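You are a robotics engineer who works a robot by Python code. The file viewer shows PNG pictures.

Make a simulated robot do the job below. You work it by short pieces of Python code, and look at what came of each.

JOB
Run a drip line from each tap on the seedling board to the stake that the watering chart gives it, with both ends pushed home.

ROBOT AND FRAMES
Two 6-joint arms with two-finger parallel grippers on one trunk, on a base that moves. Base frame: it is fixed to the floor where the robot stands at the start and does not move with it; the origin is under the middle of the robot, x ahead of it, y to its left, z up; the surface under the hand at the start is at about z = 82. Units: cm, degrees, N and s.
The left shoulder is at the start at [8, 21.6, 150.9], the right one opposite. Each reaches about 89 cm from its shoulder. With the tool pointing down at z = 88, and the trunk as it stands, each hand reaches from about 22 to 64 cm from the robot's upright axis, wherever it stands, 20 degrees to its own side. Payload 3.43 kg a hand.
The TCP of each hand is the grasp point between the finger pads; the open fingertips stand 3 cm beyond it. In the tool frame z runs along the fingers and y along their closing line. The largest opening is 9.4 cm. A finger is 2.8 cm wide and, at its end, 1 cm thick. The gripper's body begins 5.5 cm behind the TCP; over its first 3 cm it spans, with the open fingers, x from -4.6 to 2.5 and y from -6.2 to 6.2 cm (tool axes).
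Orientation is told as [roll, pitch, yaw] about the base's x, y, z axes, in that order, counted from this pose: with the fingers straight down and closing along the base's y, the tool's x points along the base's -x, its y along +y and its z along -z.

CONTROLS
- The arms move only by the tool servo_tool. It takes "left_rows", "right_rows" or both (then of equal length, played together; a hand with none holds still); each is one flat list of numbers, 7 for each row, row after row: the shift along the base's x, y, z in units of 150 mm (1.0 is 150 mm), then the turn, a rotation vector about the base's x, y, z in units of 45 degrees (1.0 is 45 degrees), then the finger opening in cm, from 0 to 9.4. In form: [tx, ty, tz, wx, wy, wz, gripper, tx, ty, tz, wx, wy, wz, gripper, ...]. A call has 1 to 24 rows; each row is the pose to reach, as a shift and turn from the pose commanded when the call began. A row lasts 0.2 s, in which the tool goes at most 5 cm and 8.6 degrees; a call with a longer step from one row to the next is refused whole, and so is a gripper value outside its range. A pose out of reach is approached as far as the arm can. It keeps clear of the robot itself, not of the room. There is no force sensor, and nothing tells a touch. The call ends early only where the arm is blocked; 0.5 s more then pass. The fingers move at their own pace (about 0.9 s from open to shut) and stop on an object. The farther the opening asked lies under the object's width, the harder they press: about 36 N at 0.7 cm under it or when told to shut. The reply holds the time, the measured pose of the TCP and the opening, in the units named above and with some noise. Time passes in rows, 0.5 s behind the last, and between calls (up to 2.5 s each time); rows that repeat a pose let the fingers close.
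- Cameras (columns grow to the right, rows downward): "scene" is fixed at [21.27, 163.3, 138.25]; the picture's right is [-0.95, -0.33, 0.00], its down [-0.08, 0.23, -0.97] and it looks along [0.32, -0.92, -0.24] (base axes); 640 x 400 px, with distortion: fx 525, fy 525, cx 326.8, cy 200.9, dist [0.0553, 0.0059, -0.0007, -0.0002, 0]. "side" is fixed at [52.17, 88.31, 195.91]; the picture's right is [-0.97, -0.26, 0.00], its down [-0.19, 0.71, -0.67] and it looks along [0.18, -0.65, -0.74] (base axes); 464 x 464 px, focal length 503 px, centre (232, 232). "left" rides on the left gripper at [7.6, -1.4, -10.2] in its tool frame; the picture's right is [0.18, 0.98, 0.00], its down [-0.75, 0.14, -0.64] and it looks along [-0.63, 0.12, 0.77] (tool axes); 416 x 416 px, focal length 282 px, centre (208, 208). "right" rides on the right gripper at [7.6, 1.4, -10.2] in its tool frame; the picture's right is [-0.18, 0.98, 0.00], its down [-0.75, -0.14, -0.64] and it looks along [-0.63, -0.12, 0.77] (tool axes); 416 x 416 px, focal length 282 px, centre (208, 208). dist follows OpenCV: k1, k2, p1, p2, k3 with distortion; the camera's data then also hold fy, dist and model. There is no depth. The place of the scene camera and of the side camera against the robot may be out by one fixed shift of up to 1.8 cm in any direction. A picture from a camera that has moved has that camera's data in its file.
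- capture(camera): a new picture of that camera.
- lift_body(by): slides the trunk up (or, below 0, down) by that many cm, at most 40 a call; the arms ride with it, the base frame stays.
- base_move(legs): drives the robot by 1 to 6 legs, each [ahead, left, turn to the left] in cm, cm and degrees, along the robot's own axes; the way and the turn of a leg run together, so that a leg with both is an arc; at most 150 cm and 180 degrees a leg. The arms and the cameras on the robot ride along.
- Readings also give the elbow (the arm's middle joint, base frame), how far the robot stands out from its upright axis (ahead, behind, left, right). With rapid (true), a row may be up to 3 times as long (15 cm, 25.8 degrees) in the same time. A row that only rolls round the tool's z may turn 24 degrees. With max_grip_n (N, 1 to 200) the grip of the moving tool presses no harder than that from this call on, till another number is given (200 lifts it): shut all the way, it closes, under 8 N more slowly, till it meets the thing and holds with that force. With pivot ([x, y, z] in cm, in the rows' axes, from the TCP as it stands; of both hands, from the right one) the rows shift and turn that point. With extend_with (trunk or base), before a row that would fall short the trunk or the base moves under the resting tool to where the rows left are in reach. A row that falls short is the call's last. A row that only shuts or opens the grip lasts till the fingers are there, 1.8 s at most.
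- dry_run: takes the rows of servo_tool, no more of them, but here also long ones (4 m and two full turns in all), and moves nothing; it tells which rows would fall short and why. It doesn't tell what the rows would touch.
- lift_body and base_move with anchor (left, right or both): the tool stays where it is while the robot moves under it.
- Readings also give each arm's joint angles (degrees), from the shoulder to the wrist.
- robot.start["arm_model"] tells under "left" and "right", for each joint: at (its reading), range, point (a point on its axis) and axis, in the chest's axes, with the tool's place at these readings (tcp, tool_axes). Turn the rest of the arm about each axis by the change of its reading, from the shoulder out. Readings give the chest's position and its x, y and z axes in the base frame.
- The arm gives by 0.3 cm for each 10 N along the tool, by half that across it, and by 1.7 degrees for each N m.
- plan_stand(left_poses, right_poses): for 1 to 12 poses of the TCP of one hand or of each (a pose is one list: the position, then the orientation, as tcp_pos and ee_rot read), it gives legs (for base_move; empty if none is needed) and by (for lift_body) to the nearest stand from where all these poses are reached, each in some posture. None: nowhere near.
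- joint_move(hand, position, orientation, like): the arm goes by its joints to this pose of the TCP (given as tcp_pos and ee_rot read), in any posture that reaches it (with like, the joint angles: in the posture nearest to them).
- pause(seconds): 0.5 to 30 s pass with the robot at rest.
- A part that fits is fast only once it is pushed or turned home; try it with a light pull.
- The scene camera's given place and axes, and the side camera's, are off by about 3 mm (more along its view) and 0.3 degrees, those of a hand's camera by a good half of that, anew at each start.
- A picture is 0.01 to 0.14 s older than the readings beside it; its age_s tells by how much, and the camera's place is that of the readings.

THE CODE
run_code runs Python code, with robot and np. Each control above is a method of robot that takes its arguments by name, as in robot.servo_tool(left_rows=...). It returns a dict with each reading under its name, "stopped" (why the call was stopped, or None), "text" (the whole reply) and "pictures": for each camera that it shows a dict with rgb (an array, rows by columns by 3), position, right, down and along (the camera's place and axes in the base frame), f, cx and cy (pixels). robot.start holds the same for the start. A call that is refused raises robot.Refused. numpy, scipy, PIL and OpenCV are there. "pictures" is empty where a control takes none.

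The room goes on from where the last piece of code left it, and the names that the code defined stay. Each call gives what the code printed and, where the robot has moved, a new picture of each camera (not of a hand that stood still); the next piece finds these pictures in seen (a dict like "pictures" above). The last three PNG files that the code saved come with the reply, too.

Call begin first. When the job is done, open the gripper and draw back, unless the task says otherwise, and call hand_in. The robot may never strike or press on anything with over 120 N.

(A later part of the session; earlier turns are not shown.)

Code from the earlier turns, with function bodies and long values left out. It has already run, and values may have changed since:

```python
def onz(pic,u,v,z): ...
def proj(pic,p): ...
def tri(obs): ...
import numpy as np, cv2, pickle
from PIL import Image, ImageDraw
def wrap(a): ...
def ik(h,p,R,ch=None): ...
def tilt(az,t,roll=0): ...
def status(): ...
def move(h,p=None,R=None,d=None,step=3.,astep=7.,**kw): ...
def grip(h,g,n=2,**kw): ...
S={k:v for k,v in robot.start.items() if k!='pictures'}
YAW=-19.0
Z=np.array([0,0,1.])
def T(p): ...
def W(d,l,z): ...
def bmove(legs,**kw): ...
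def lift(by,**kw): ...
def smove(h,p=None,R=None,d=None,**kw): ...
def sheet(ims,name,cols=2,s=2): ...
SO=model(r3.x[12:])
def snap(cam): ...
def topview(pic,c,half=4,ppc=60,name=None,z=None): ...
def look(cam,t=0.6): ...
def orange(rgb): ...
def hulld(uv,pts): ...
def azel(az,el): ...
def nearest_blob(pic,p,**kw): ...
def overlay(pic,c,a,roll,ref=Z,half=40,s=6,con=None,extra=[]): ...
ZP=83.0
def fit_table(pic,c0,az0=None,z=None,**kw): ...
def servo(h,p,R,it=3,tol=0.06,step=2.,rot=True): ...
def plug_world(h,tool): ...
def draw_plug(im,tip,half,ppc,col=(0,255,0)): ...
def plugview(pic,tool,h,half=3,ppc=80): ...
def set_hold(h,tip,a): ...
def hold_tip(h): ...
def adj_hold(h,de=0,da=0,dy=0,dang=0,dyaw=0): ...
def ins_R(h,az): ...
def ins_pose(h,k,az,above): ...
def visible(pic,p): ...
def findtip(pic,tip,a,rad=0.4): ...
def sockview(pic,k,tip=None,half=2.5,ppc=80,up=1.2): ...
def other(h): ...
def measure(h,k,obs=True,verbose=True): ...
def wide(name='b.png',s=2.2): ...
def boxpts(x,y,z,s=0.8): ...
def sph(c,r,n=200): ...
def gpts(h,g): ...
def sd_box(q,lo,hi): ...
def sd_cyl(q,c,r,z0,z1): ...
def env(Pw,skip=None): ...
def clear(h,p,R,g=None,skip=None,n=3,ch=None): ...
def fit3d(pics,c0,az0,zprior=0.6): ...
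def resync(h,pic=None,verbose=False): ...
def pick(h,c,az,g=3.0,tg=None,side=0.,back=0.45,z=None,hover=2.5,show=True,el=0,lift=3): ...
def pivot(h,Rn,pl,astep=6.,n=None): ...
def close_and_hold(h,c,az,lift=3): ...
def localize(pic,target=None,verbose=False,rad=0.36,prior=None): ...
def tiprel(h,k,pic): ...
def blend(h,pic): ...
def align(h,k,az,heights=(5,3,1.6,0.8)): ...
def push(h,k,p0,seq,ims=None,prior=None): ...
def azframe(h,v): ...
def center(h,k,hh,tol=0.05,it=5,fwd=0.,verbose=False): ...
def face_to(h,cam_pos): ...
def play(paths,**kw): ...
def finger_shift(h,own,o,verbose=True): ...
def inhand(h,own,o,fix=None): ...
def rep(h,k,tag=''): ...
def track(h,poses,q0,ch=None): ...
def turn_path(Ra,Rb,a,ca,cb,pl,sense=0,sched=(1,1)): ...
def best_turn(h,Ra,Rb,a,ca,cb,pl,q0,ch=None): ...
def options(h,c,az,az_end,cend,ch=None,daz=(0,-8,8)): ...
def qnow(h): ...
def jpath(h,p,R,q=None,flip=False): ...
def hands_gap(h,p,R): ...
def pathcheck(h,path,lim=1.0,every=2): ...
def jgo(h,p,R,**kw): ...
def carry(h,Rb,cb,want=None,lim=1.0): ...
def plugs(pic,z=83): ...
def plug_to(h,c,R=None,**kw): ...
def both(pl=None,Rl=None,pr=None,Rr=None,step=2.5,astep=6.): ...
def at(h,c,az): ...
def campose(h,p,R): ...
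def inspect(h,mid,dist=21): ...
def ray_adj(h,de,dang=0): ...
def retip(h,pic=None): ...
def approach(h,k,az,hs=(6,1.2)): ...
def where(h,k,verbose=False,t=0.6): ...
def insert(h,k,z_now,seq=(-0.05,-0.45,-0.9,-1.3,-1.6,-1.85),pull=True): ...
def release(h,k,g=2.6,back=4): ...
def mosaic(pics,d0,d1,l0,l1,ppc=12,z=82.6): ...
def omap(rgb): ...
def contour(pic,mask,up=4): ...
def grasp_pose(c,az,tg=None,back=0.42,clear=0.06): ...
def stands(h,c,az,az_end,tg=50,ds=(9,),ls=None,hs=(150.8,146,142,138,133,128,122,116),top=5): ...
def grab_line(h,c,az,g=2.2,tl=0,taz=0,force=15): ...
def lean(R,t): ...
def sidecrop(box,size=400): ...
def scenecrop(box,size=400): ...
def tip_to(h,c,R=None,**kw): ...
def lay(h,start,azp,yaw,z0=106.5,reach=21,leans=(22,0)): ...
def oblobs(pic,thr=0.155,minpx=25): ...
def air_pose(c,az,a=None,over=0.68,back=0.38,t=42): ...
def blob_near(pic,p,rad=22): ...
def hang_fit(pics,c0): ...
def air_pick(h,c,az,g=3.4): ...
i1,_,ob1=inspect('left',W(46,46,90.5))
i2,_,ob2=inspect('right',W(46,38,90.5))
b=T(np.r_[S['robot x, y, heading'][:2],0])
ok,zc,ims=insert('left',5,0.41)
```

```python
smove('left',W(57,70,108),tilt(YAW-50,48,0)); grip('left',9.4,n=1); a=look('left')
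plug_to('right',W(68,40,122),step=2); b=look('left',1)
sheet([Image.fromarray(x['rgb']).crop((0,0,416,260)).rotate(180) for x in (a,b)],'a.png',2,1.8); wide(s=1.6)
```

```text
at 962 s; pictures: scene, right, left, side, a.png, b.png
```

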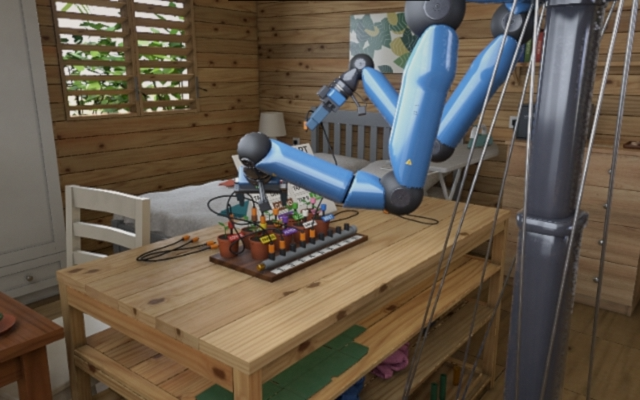

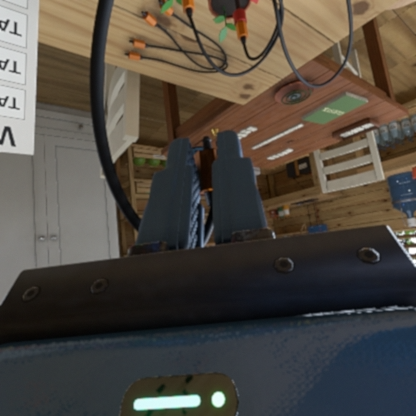

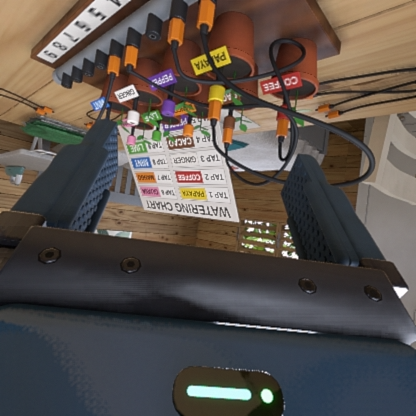

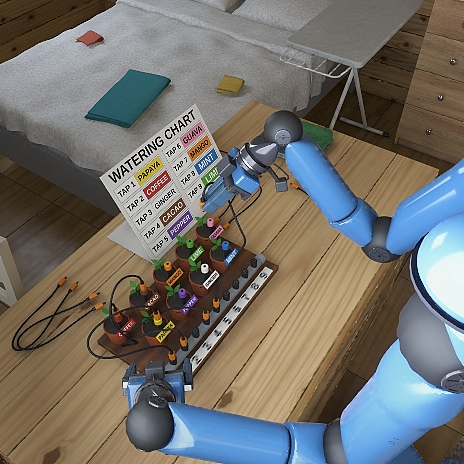

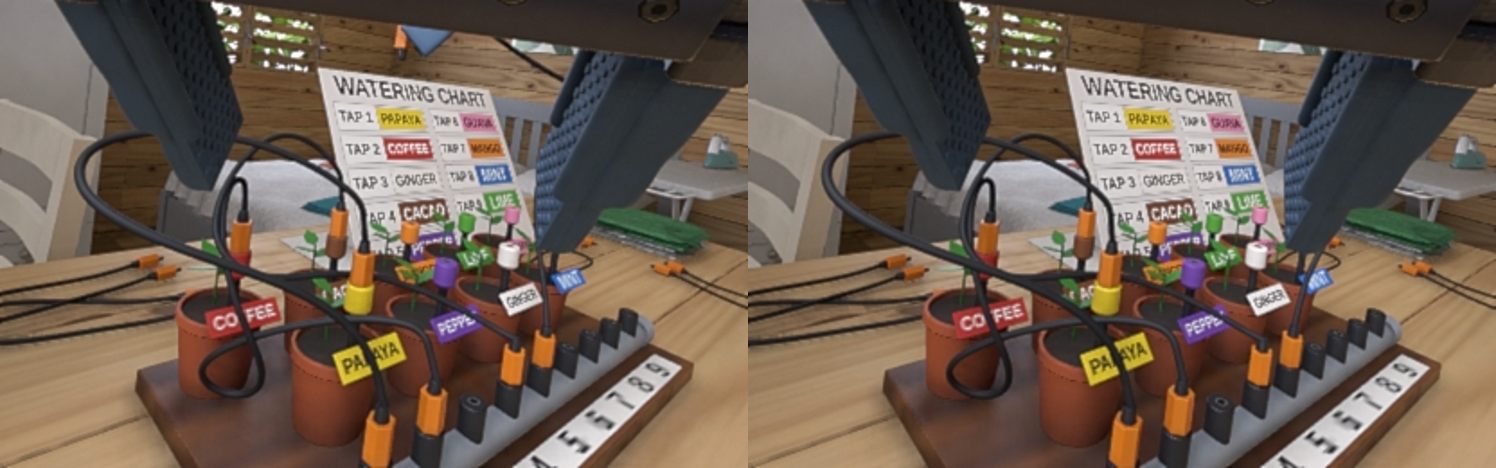

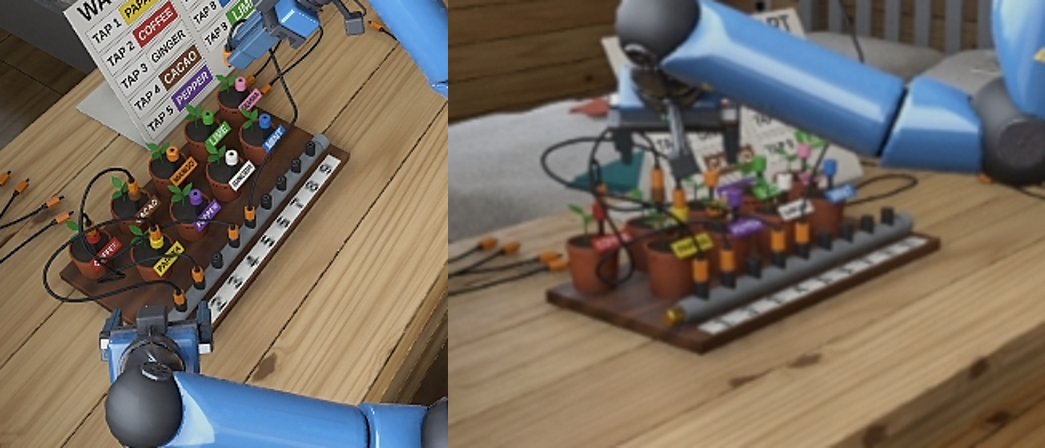

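```python
smove('left',W(52,74,100),tilt(YAW-50,42,0))
plug_to('right',W(66,20,117),ins_R('right',30),step=2); plug_to('right',W(64,5,106),step=2); i1=sidecrop((130,150,350,370)); r1=snap('right')
plug_to('right',W(70,18,108),ins_R('right',45),step=1.5); i2=sidecrop((130,150,350,370))
plug_to('right',W(75,32,108),step=1.5); i3=sidecrop((130,150,350,370)); r3=snap('right')
sheet([i1,i2,i3,Image.fromarray(r3['rgb']).rotate(180).resize((400,400))],'a.png',4,1)
```

```text
at 974 s; pictures: scene, right, left, side, a.png
```

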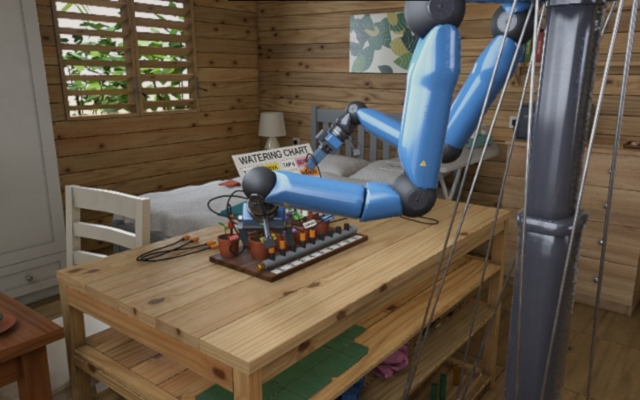

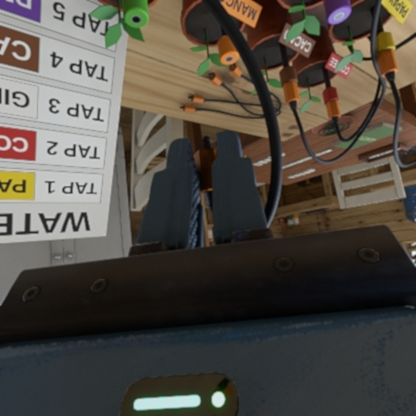

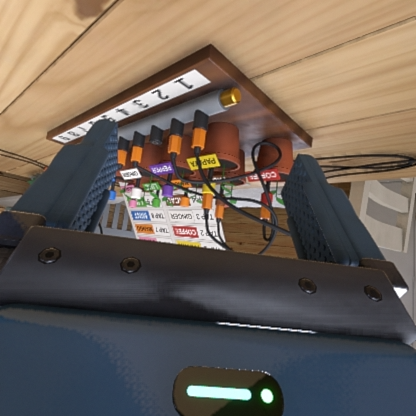

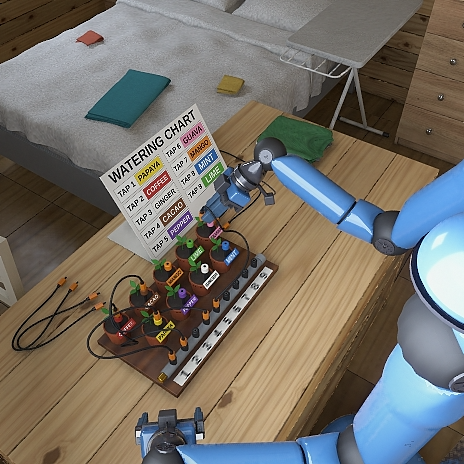

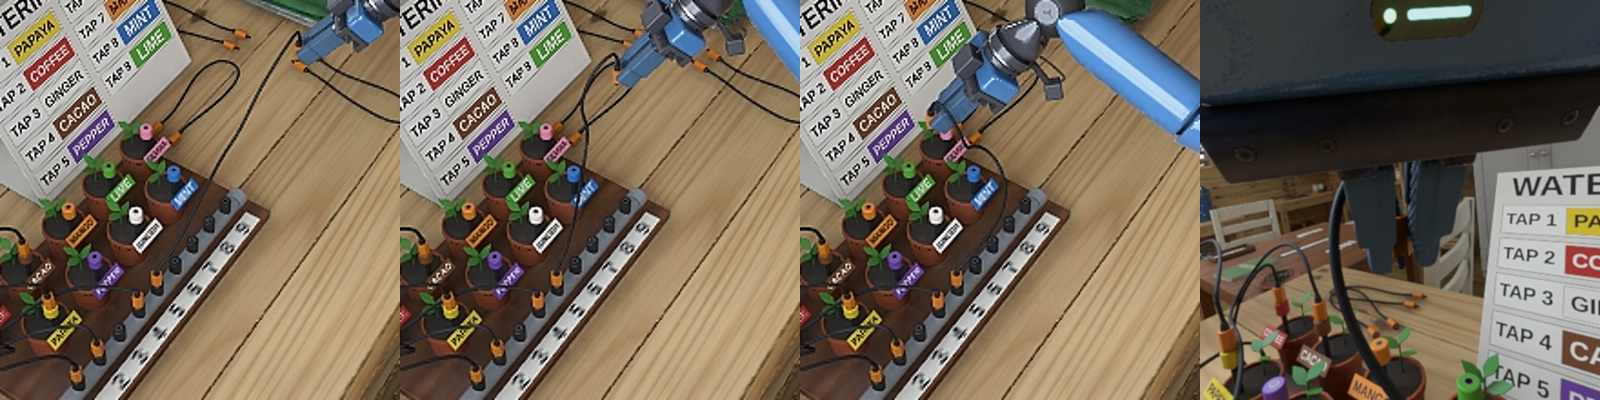

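```python
plug_to('right',W(73,44,107),step=1.5); i1=sidecrop((130,170,330,370))
smove('right',*ins_pose('right','pepper',45,5),step=1.5); r1=look('right'); i2=sidecrop((130,170,330,370))
smove('left',W(55,62,101),tilt(YAW-40,42,0)); l1=look('left')
sheet([i1,i2]+[Image.fromarray(x['rgb']).rotate(180).resize((400,400)) for x in (r1,l1)],'a.png',4,1)
```

```text
at 985 s; pictures: scene, right, left, side, a.png
```

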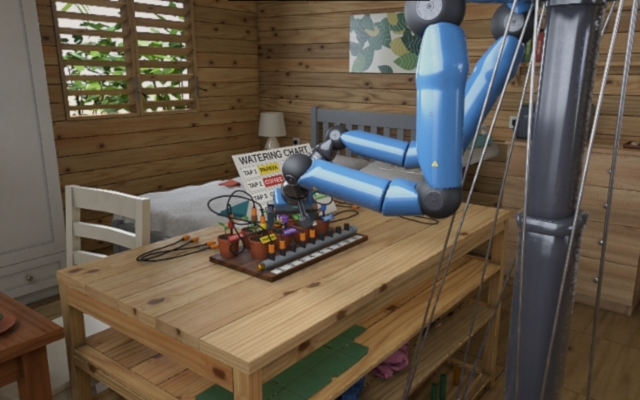

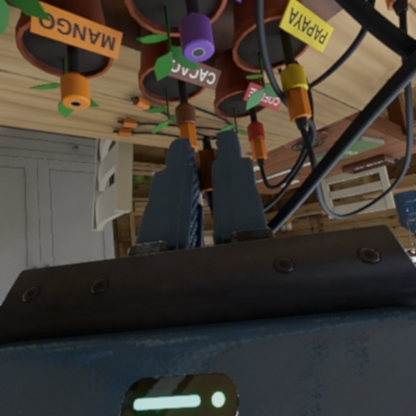

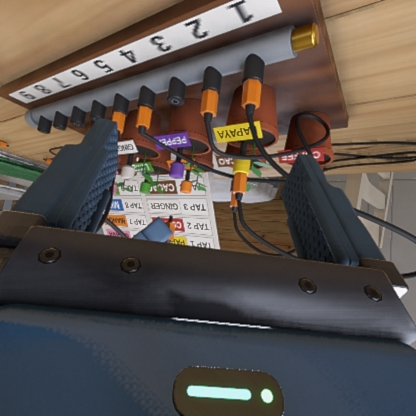

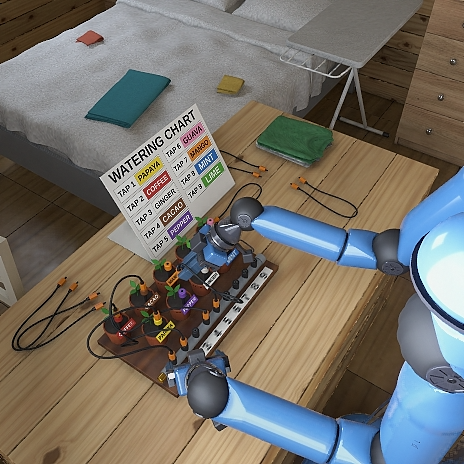

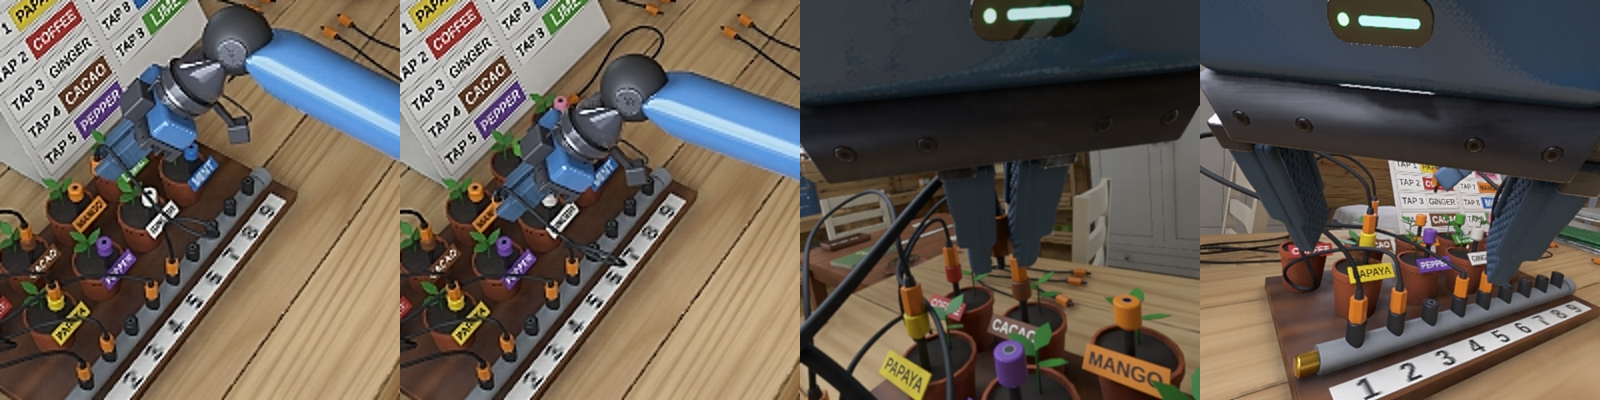

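```python
smove('left',W(52,72,102),tilt(YAW-40,42,0))
ims0=approach('right','pepper',45,hs=(4,1.2)); rel=where('right','pepper')[0]
ok,zc,ims=insert('right','pepper',rel[2]); print(ok)
if ok:
    ims.append(release('right','pepper'))
sheet([ims0[1].resize((280,280)),ims0[2].resize((280,280))]+ims[-4:],'a.png',6,1); wide(s=1.8)
```

```text
reach [-18.  19.   0.  69.  23. -51. -36.] 54 clear [(1.9, 'finger', 'pot pepper'), (4.6, 'finger', 'ginger'), (4.7, 'finger', 4)] hands 24.8
 fwd,left,up [-0.06  0.11  1.28] ['pepper', 'mango']
 fwd,left,up [-0.03  0.11  0.37] ['pepper', 'mango']
 fwd,left,up [ 0.   -0.02  0.39] ['pepper', 'mango']
-0.05 [-0.03 -0.02 -0.03] ['mango'] ang 0.1 gap 1.25
-0.45 [-0.06  0.   -0.27] ['mango'] ang 0.14 gap 1.25
-0.9 [-0.   -0.04 -0.46] ['mango'] ang 0.22 gap 1.25
-1.3 [-0.01 -0.04 -0.59] ['mango'] ang 0.53 gap 1.25
-1.6 [-0.03 -0.07 -1.01] [] ang 0.31 gap 1.25
-1.85 [-0.05 -0.02 -0.99] [] ang 0.62 gap 1.25
pull [-0.04 -0.05 -1.06]
True
at 1007 s; pictures: scene, right, left, side, a.png, b.png
```

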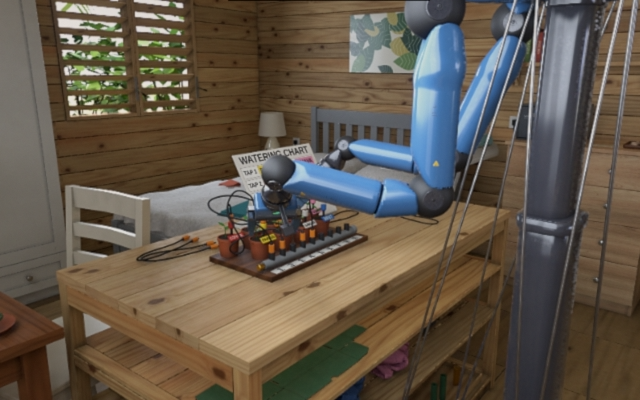

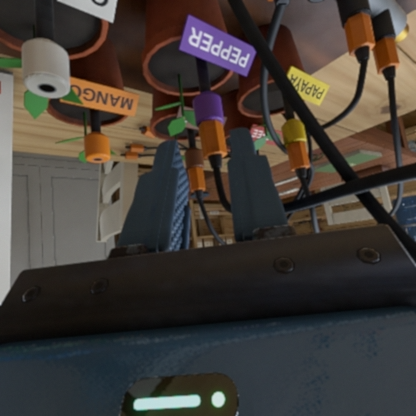

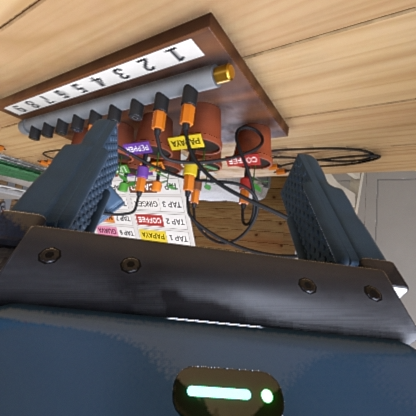

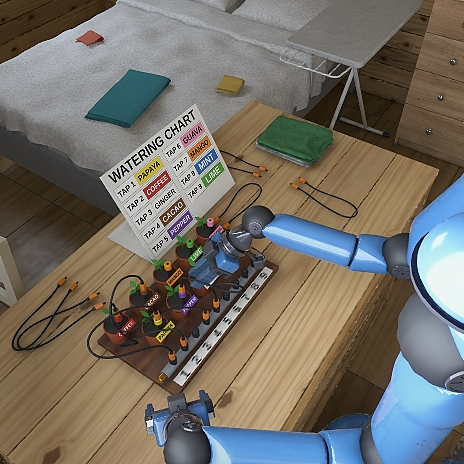

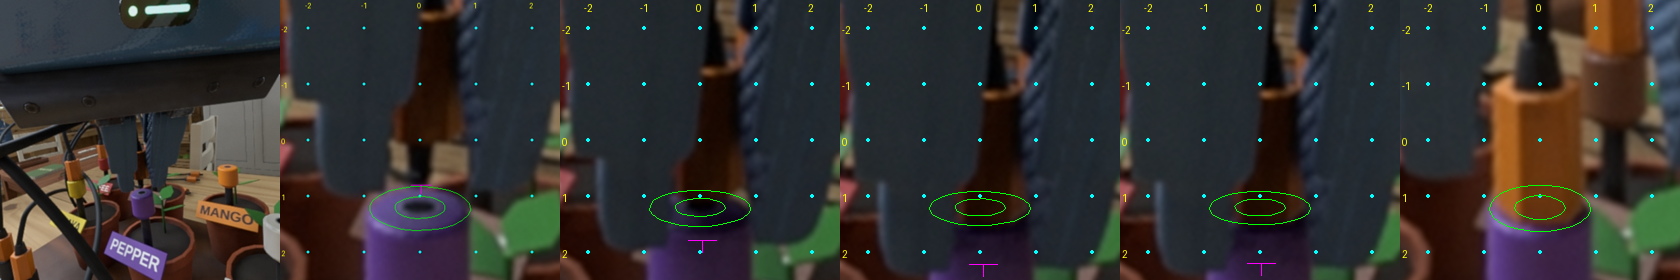

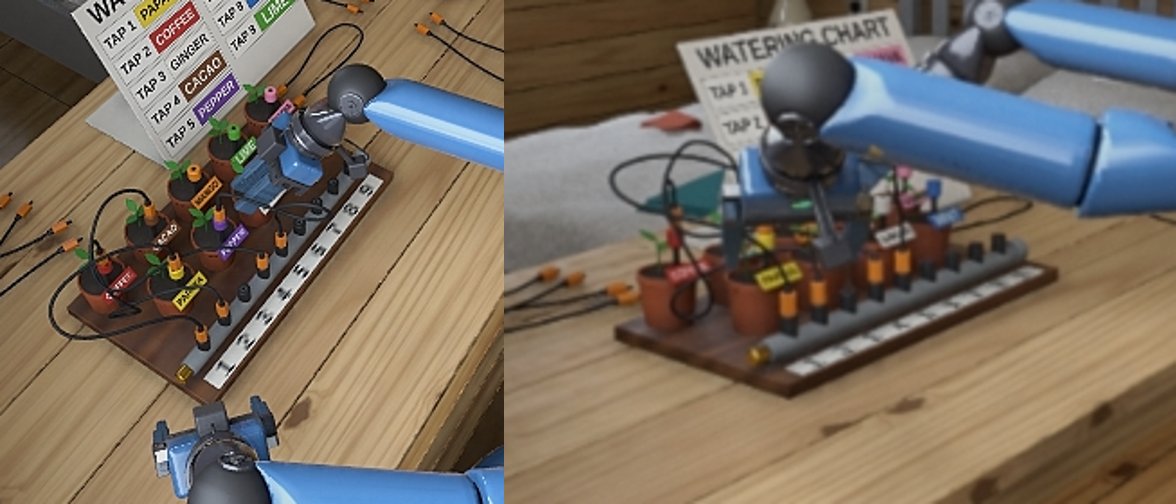

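```python
smove('right',d=W(0,-5,8),step=1.5); smove('right',d=W(-4,-14,2),step=2); r1=look('right')
smove('right',W(54,14,103),tilt(YAW+45,30,0)); r2=resync('right')
smove('left',W(50,50,103),tilt(YAW-10,30,0)); l1=resync('left')
sheet([Image.fromarray(x['rgb']).crop((0,0,416,260)).rotate(180) for x in (l1,r2)],'a.png',2,1.7); wide(s=2)
```

```text
at 1017 s; pictures: scene, right, left, side, a.png, b.png
```

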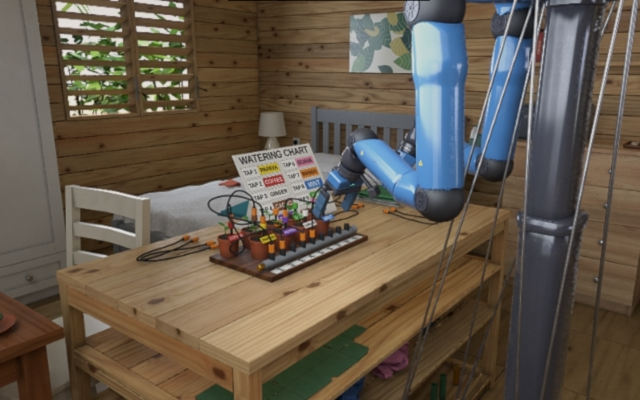

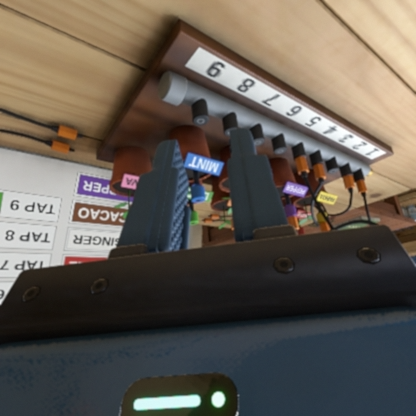

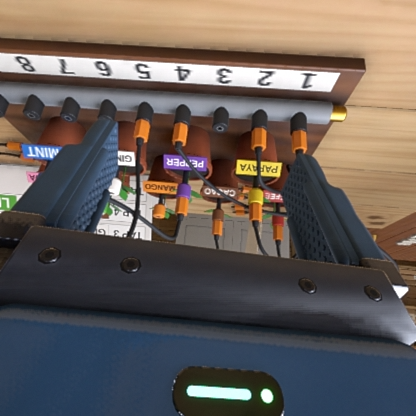

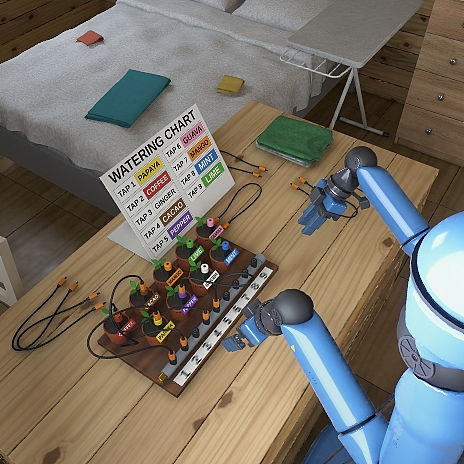

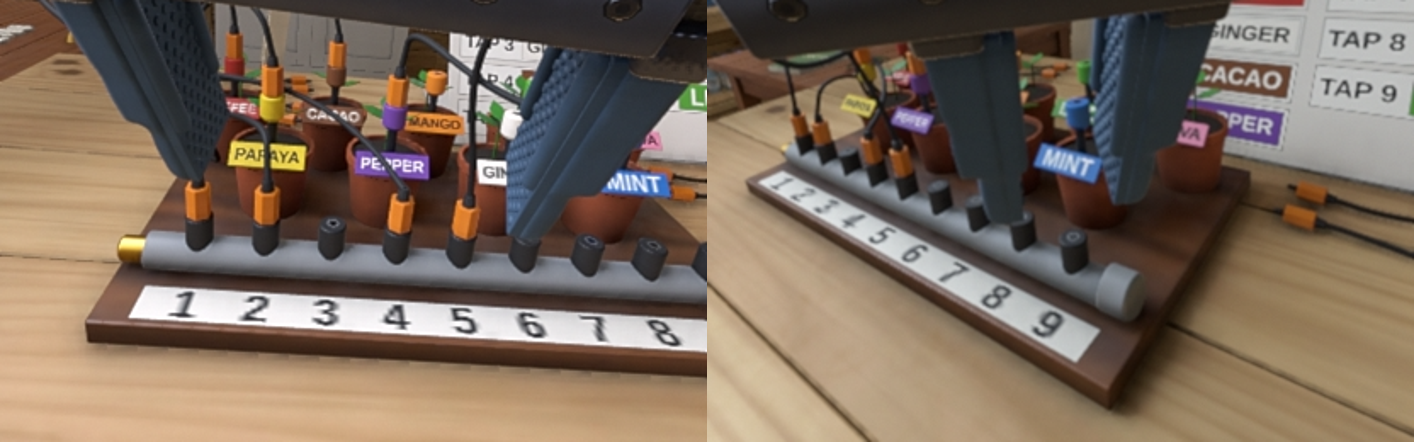

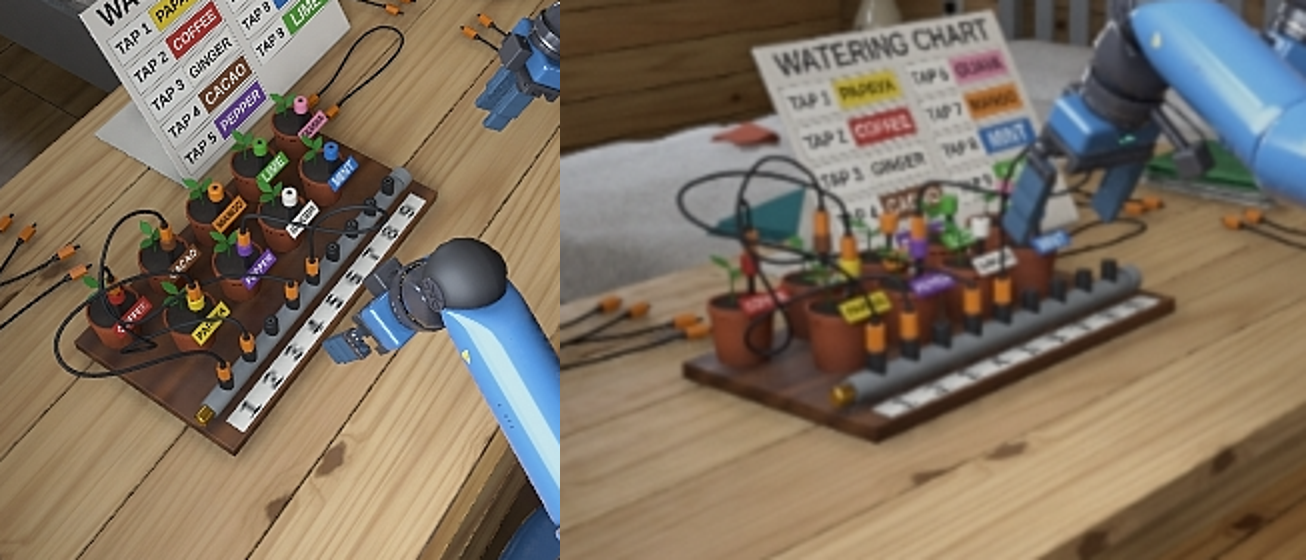

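```python
status()
import inspect as _insp
wide('w.png',2)
```

```text
left [ 63.52  30.94 103.02] [  0.1 -30.  -29.3] gap 9.36 q [-25.6 -14.2   0.  123.9  -8.2 -80.7  15.1] err [-0.04  0.06  0.07] 0.13
right [ 55.75  -4.47 102.87] [  0.3 -30.1  25.9] gap 2.56 q [ 23.1  -2.4   0.  112.5  28.3 -97.4 -61.8] err [ 0.12 -0.1   0.01] 0.06
chest [21.61, 36.34, 149.54] base [21.37, 36.52, -19.6] t 1016.7
at 1017 s; pictures: w.png
```

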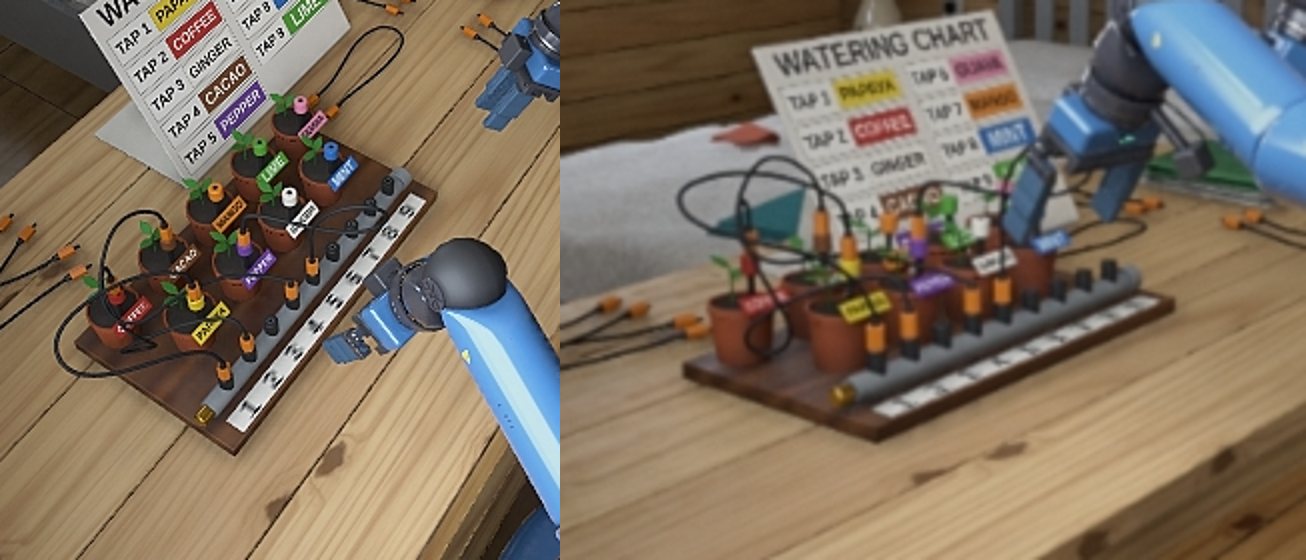

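```python
import dis
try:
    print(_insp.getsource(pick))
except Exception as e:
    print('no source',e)
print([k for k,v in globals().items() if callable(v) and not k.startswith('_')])
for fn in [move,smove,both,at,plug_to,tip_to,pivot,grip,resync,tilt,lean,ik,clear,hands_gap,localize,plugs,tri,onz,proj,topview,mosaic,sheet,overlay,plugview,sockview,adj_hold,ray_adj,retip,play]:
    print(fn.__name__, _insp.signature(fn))
print({k:np.round(T(v),2).tolist() for k,v in SO.items()})
s=snap('side'); 
from PIL import Image
Image.fromarray(s['rgb']).resize((1160,1160),Image.LANCZOS).save('side.png')
```

```text
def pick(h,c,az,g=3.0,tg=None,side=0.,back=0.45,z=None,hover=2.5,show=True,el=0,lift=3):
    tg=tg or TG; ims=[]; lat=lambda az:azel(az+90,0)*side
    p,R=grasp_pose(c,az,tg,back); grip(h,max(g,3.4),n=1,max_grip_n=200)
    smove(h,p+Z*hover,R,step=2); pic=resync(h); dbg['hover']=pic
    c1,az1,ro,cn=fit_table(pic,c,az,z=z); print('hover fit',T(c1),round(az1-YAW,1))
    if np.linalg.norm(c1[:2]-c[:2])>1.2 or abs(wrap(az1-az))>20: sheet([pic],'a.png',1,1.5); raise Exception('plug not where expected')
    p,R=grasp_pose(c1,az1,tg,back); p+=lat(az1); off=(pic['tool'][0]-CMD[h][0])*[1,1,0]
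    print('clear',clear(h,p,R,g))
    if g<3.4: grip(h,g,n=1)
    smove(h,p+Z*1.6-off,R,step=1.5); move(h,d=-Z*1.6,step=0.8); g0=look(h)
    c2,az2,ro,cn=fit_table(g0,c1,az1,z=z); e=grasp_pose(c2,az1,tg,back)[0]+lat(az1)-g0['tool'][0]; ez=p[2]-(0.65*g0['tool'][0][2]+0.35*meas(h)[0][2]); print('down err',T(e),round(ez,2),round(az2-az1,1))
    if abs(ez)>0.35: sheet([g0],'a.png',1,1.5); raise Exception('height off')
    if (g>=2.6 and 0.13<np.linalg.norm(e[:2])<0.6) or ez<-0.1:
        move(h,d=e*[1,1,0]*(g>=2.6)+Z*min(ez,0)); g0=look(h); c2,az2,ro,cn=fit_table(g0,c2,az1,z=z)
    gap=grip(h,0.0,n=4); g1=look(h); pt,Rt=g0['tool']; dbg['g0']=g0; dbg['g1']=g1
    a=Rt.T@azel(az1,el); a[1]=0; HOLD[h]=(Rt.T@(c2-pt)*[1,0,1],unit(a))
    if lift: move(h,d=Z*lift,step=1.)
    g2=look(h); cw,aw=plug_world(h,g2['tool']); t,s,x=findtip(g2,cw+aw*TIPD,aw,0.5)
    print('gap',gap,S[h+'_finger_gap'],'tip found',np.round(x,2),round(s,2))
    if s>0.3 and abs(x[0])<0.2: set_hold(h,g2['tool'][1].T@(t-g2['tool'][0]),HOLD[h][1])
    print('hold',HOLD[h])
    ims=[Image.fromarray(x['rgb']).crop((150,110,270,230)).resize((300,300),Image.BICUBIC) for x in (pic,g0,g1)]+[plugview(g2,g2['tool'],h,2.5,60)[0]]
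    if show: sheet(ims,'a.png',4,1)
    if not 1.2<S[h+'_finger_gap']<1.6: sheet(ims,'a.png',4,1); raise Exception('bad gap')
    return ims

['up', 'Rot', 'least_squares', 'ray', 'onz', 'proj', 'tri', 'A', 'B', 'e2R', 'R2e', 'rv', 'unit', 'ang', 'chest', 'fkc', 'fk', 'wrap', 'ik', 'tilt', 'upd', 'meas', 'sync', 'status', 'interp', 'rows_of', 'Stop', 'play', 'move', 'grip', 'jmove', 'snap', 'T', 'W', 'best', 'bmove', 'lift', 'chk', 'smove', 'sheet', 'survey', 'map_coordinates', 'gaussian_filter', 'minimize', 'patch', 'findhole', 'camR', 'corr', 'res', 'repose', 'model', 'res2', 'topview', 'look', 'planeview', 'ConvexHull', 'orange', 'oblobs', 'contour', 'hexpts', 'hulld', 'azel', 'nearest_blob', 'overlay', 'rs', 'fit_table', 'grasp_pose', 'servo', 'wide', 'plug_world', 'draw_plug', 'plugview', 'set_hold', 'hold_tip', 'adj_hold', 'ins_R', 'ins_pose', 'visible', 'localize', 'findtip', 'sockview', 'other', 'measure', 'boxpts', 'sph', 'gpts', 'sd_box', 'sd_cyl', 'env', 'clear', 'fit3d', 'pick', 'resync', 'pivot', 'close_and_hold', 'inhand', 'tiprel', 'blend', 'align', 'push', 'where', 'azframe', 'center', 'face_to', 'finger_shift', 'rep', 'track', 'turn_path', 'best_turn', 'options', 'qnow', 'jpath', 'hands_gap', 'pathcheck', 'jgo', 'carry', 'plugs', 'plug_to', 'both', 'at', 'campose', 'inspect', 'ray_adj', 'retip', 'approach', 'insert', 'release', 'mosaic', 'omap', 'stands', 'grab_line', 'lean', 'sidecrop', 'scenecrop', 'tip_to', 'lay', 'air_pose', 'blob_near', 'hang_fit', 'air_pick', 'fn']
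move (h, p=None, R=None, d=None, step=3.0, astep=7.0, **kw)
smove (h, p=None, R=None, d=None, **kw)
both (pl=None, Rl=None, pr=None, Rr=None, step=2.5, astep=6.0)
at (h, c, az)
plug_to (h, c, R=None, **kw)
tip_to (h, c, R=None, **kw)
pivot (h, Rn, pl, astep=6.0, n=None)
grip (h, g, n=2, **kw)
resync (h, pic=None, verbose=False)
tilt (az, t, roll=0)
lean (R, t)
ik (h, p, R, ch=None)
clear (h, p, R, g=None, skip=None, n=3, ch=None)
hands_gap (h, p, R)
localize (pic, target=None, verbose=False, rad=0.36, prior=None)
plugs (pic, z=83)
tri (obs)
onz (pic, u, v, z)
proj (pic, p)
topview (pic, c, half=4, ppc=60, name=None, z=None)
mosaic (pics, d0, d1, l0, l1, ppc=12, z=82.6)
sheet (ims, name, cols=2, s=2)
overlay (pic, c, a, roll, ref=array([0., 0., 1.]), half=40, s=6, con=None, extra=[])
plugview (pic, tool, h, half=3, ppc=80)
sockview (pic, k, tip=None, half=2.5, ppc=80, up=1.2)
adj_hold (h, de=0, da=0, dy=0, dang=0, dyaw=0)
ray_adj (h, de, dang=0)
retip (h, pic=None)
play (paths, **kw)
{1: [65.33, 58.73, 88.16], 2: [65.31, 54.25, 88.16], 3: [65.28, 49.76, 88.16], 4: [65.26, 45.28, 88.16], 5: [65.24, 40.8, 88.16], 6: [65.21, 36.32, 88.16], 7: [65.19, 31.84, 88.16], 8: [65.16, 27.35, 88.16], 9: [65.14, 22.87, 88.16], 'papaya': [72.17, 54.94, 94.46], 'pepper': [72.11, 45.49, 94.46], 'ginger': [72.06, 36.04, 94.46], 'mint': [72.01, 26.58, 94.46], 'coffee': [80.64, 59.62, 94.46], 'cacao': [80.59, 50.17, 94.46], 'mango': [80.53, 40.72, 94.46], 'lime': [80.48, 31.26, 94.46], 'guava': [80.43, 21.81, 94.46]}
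at 1017 s; pictures: side.png
```

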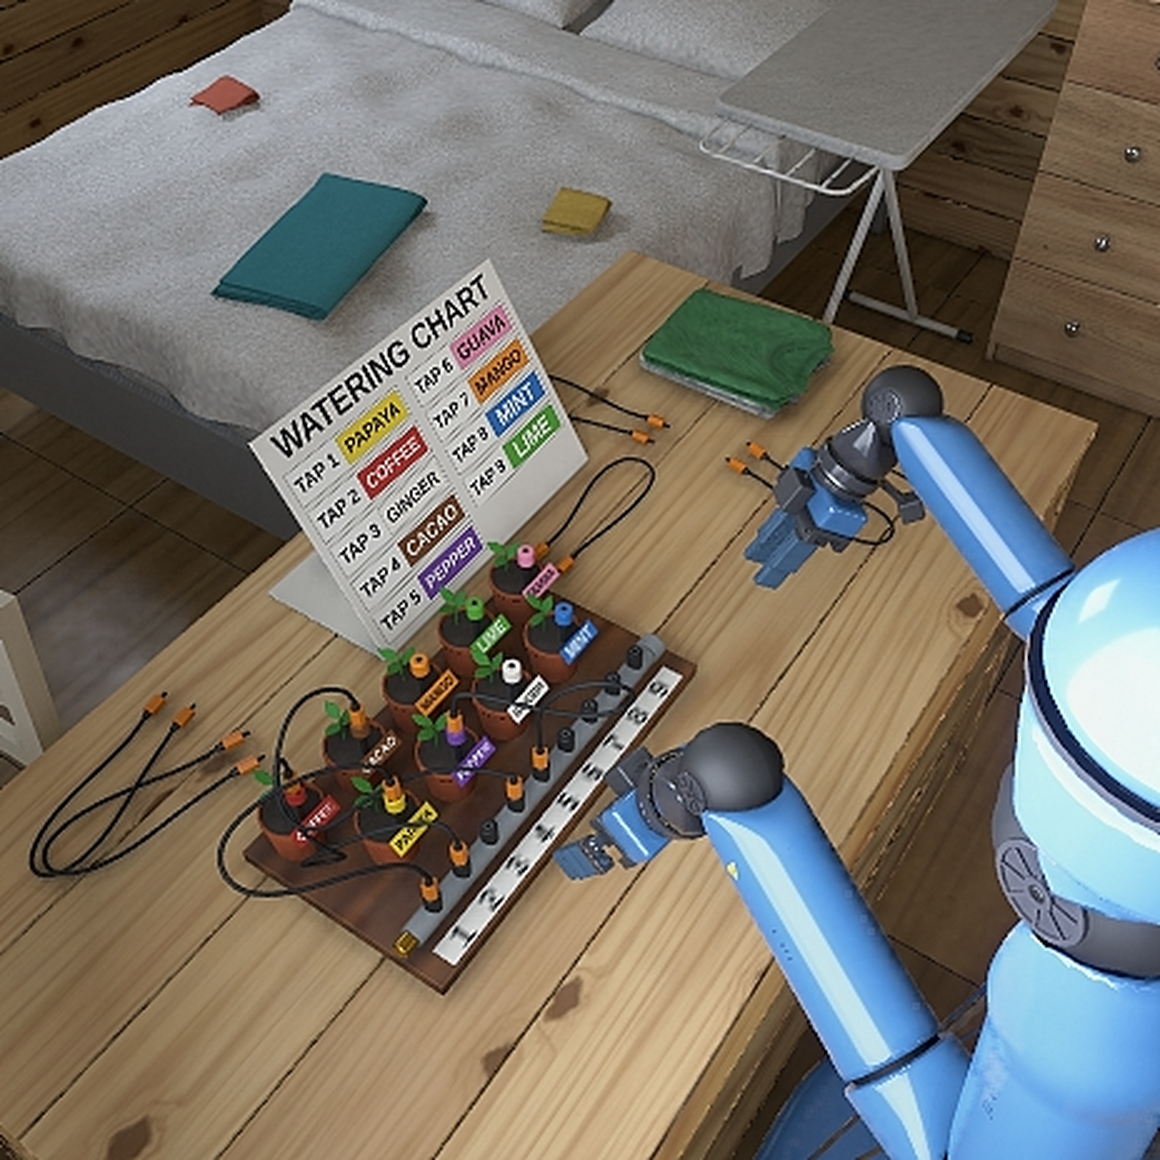

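```python
def goto(d,l,hd=YAW):
    b=S['robot x, y, heading']; e=W(d,l,0)[:2]-np.array(b[:2]); a=np.radians(b[2]); Rm=np.array([[np.cos(a),np.sin(a)],[-np.sin(a),np.cos(a)]]); v=Rm@e
    legs=[]
    if abs(wrap(hd-b[2]))>0.4:
        a=np.radians(hd); Rm=np.array([[np.cos(a),np.sin(a)],[-np.sin(a),np.cos(a)]]); v=Rm@e; legs.append([0,0,wrap(hd-b[2])])
    if v[0]>2 and abs(v[1])>2: legs+=[[0,v[1],0],[v[0],0,0]]
    elif v[0]<-2 and abs(v[1])>2: legs+=[[v[0],0,0],[0,v[1],0]]
    else: legs.append([v[0],v[1],0])
    r=bmove(legs); resync('left'); resync('right'); return r
c6=W(72.1,-19.8,ZP)
print(stands('right',c6,YAW-10,0,ds=(8,)))
print(stands('right',W(72.9,-16,ZP),YAW-10,0,ds=(8,)))
goto(8,-19); status()
```

```text
[(45, 8, -30, 133, [-42.0, 28.0, 0.0, 61.0, -43.0, -61.0, -116.0]), (44, 8, -25, 138, [-37.0, 23.0, 0.0, 59.0, -45.0, -53.0, -115.0]), (42, 8, -20, 142, [-32.0, 20.0, 0.0, 57.0, -46.0, -46.0, -114.0]), (41, 8, -25, 133, [-37.0, 22.0, 0.0, 71.0, -40.0, -61.0, -123.0]), (41, 8, -20, 138, [-32.0, 18.0, 0.0, 68.0, -41.0, -52.0, -122.0])]
[(44, 8, -26, 133, [-41.0, 29.0, 0.0, 59.0, -44.0, -60.0, -116.0]), (42, 8, -21, 138, [-37.0, 25.0, 0.0, 57.0, -45.0, -52.0, -114.0]), (41, 8, -21, 133, [-37.0, 23.0, 0.0, 69.0, -40.0, -60.0, -123.0]), (40, 8, -31, 128, [-45.0, 36.0, 0.0, 57.0, -43.0, -66.0, -116.0]), (40, 8, -16, 142, [-32.0, 21.0, 0.0, 55.0, -46.0, -45.0, -114.0])]
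base [1.32, -21.01, -19.4] [  8.09 -19.44   0.  ]
left [ 43.17 -26.62 102.96] [  0.3 -30.1 -29. ] gap 9.36 q [-25.7 -14.1   0.  123.8  -8.2 -80.7  15.2] err [-0.02  0.1   0.02] 0.07
right [ 35.45 -61.99 102.82] [  0.2 -30.2  26.1] gap 2.56 q [ 23.1  -2.4   0.  112.5  28.3 -97.4 -61.8] err [ 0.03 -0.06 -0.06] 0.04
chest [1.37, -21.07, 149.56] base [1.32, -21.01, -19.4] t 1022.7
at 1023 s; pictures: scene, right, left, side
```

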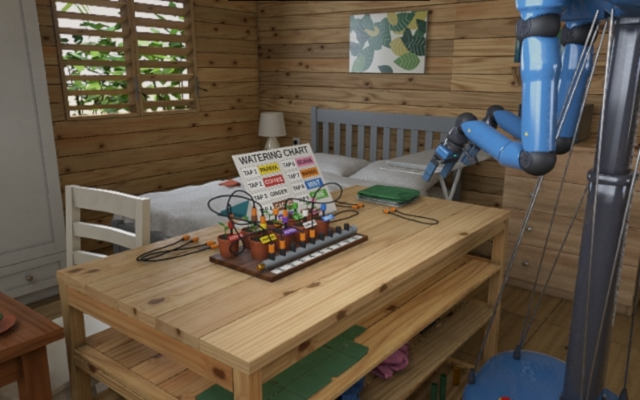

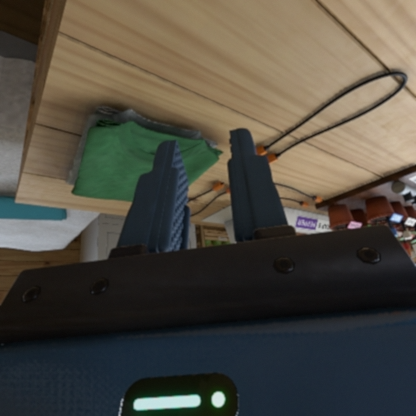

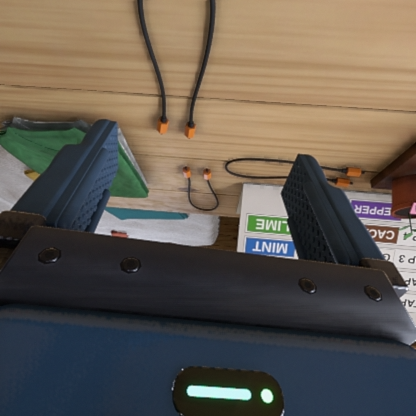

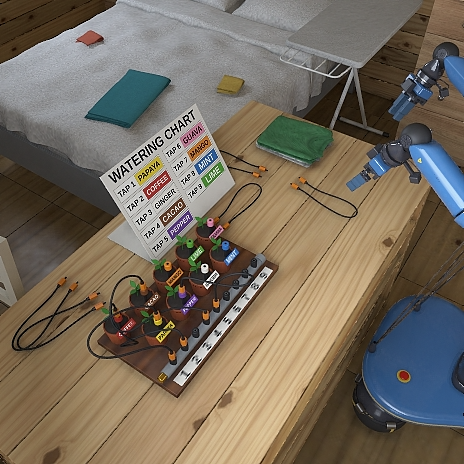

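```python
pl=look('left'); print(plugs(pl))
for c in (W(72.1,-19.8,ZP),W(72.9,-16,ZP)):
    c1,a1,ro,cn=fit_table(pl,c,YAW-10); print(T(c1),a1-YAW)
both(W(48,12,113),tilt(YAW-10,30,0),W(52,-40,113),tilt(YAW+20,30,0))
lift(-9); resync('left'); resync('right'); status()
c6,a6,_,_=fit_table(pl,W(72.1,-19.8,ZP),YAW-10)
options('right',c6,a6,0,W(55,-35,115))
```

```text
[([72.2, -20.1, 83.0], 129), ([73.0, -16.0, 83.0], 107), ([85.8, -17.4, 83.0], 51), ([81.5, 12.0, 83.0], 146), ([85.9, -13.4, 83.0], 47), ([85.5, 11.8, 83.0], 110), ([91.2, 25.9, 83.0], 273), ([109.7, 32.5, 83.0], 25)]
[ 71.85 -19.95  83.  ] -13.574530895648081
[ 72.49 -15.98  83.  ] -7.5017054752547665
left [ 49.37  -4.09 104.01] [  0.3 -30.1 -29. ] gap 9.36 q [  29.1   -8.8    0.   138.9   18.8 -104.9  -29.8] err [-0.02  0.   -0.05] 0.09
right [ 36.15 -54.81 104.  ] [ -0.1 -30.2   1.2] gap 2.56 q [   5.    -6.2    0.   136.3   12.8 -101.9  -19.7] err [-0.03 -0.07  0.  ] 0.07
chest [1.26, -21.0, 140.45] base [1.32, -21.01, -19.4] t 1028.9
right daz 0 [ -33.   20.    0.   60.  -46.  -51. -113.] m 45 41.6 [(-7.4, -166, (1, 2)), (-15.7, -166, (2, 1))]
right daz 0 [-33.  20.   0.  60. 134.  51.  67.] m 30 20.8 []
right daz -8 [ -35.   24.    0.   54.  -50.  -57. -103.] m 39 41.9 [(-6.8, -158, (1, 2)), (-15.7, -158, (2, 1))]
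right daz -8 [-35.  24.   0.  54. 130.  57.  77.] m 34 25.8 []
right daz 8 [ -31.   17.    0.   65.  -40.  -45. -125.] m 47 31.8 [(-8.0, -174, (1, 2)), (-15.7, -174, (2, 1))]
right daz 8 [-31.  17.   0.  65. 140.  45.  55.] m 24 14.3 []
at 1029 s; pictures: scene, right, left, side
```

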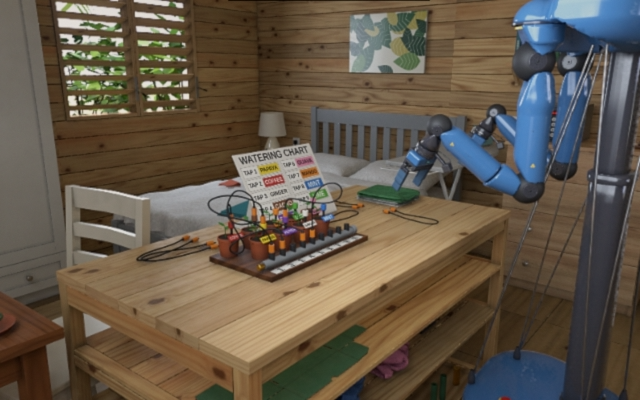

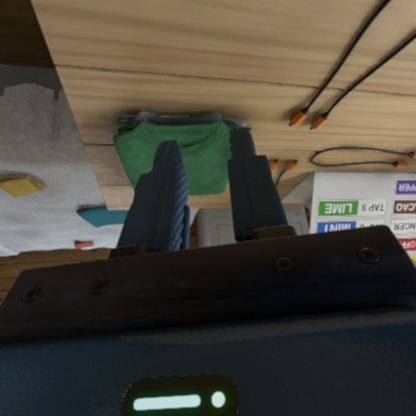

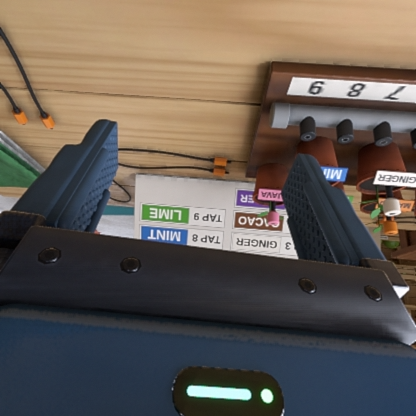

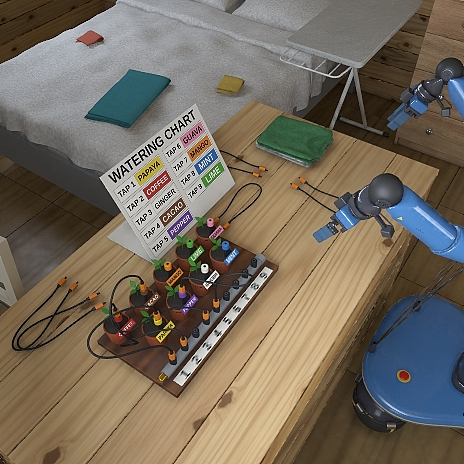

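```python
options('right',c6,a6,0,W(60,-25,98),daz=(0,))
p,R=grasp_pose(c6,a6); jgo('right',p+Z*9,R); resync('right')
ims=pick('right',c6,a6,back=0.42)
```

```text
right daz 0 [ -33.   20.    0.   60.  -46.  -51. -113.] m 45 41.6 [(6.9, -166, (1, 2)), (2.5, -166, (1, 1))]
right daz 0 [-33.  20.   0.  60. 134.  51.  67.] m 30 20.8 []
right path: clear (4.6, 'finger', 'cloth') hands 18.0 tip z min 91.4
hover fit [ 72.26 -19.97  83.  ] -13.6
clear [(1.0, 'finger', 'cloth'), (3.1, 'body', 'table'), (5.2, 'body', 'cloth')]
down err [-0.04  0.02 -0.12] -0.14 -0.2
gap 1.34 1.34 tip found [-0.07  0.  ] 0.94
hold (array([-0.54,  0.07,  2.7 ]), array([0.64, 0.  , 0.77]))
at 1045 s; pictures: scene, right, side, a.png
```

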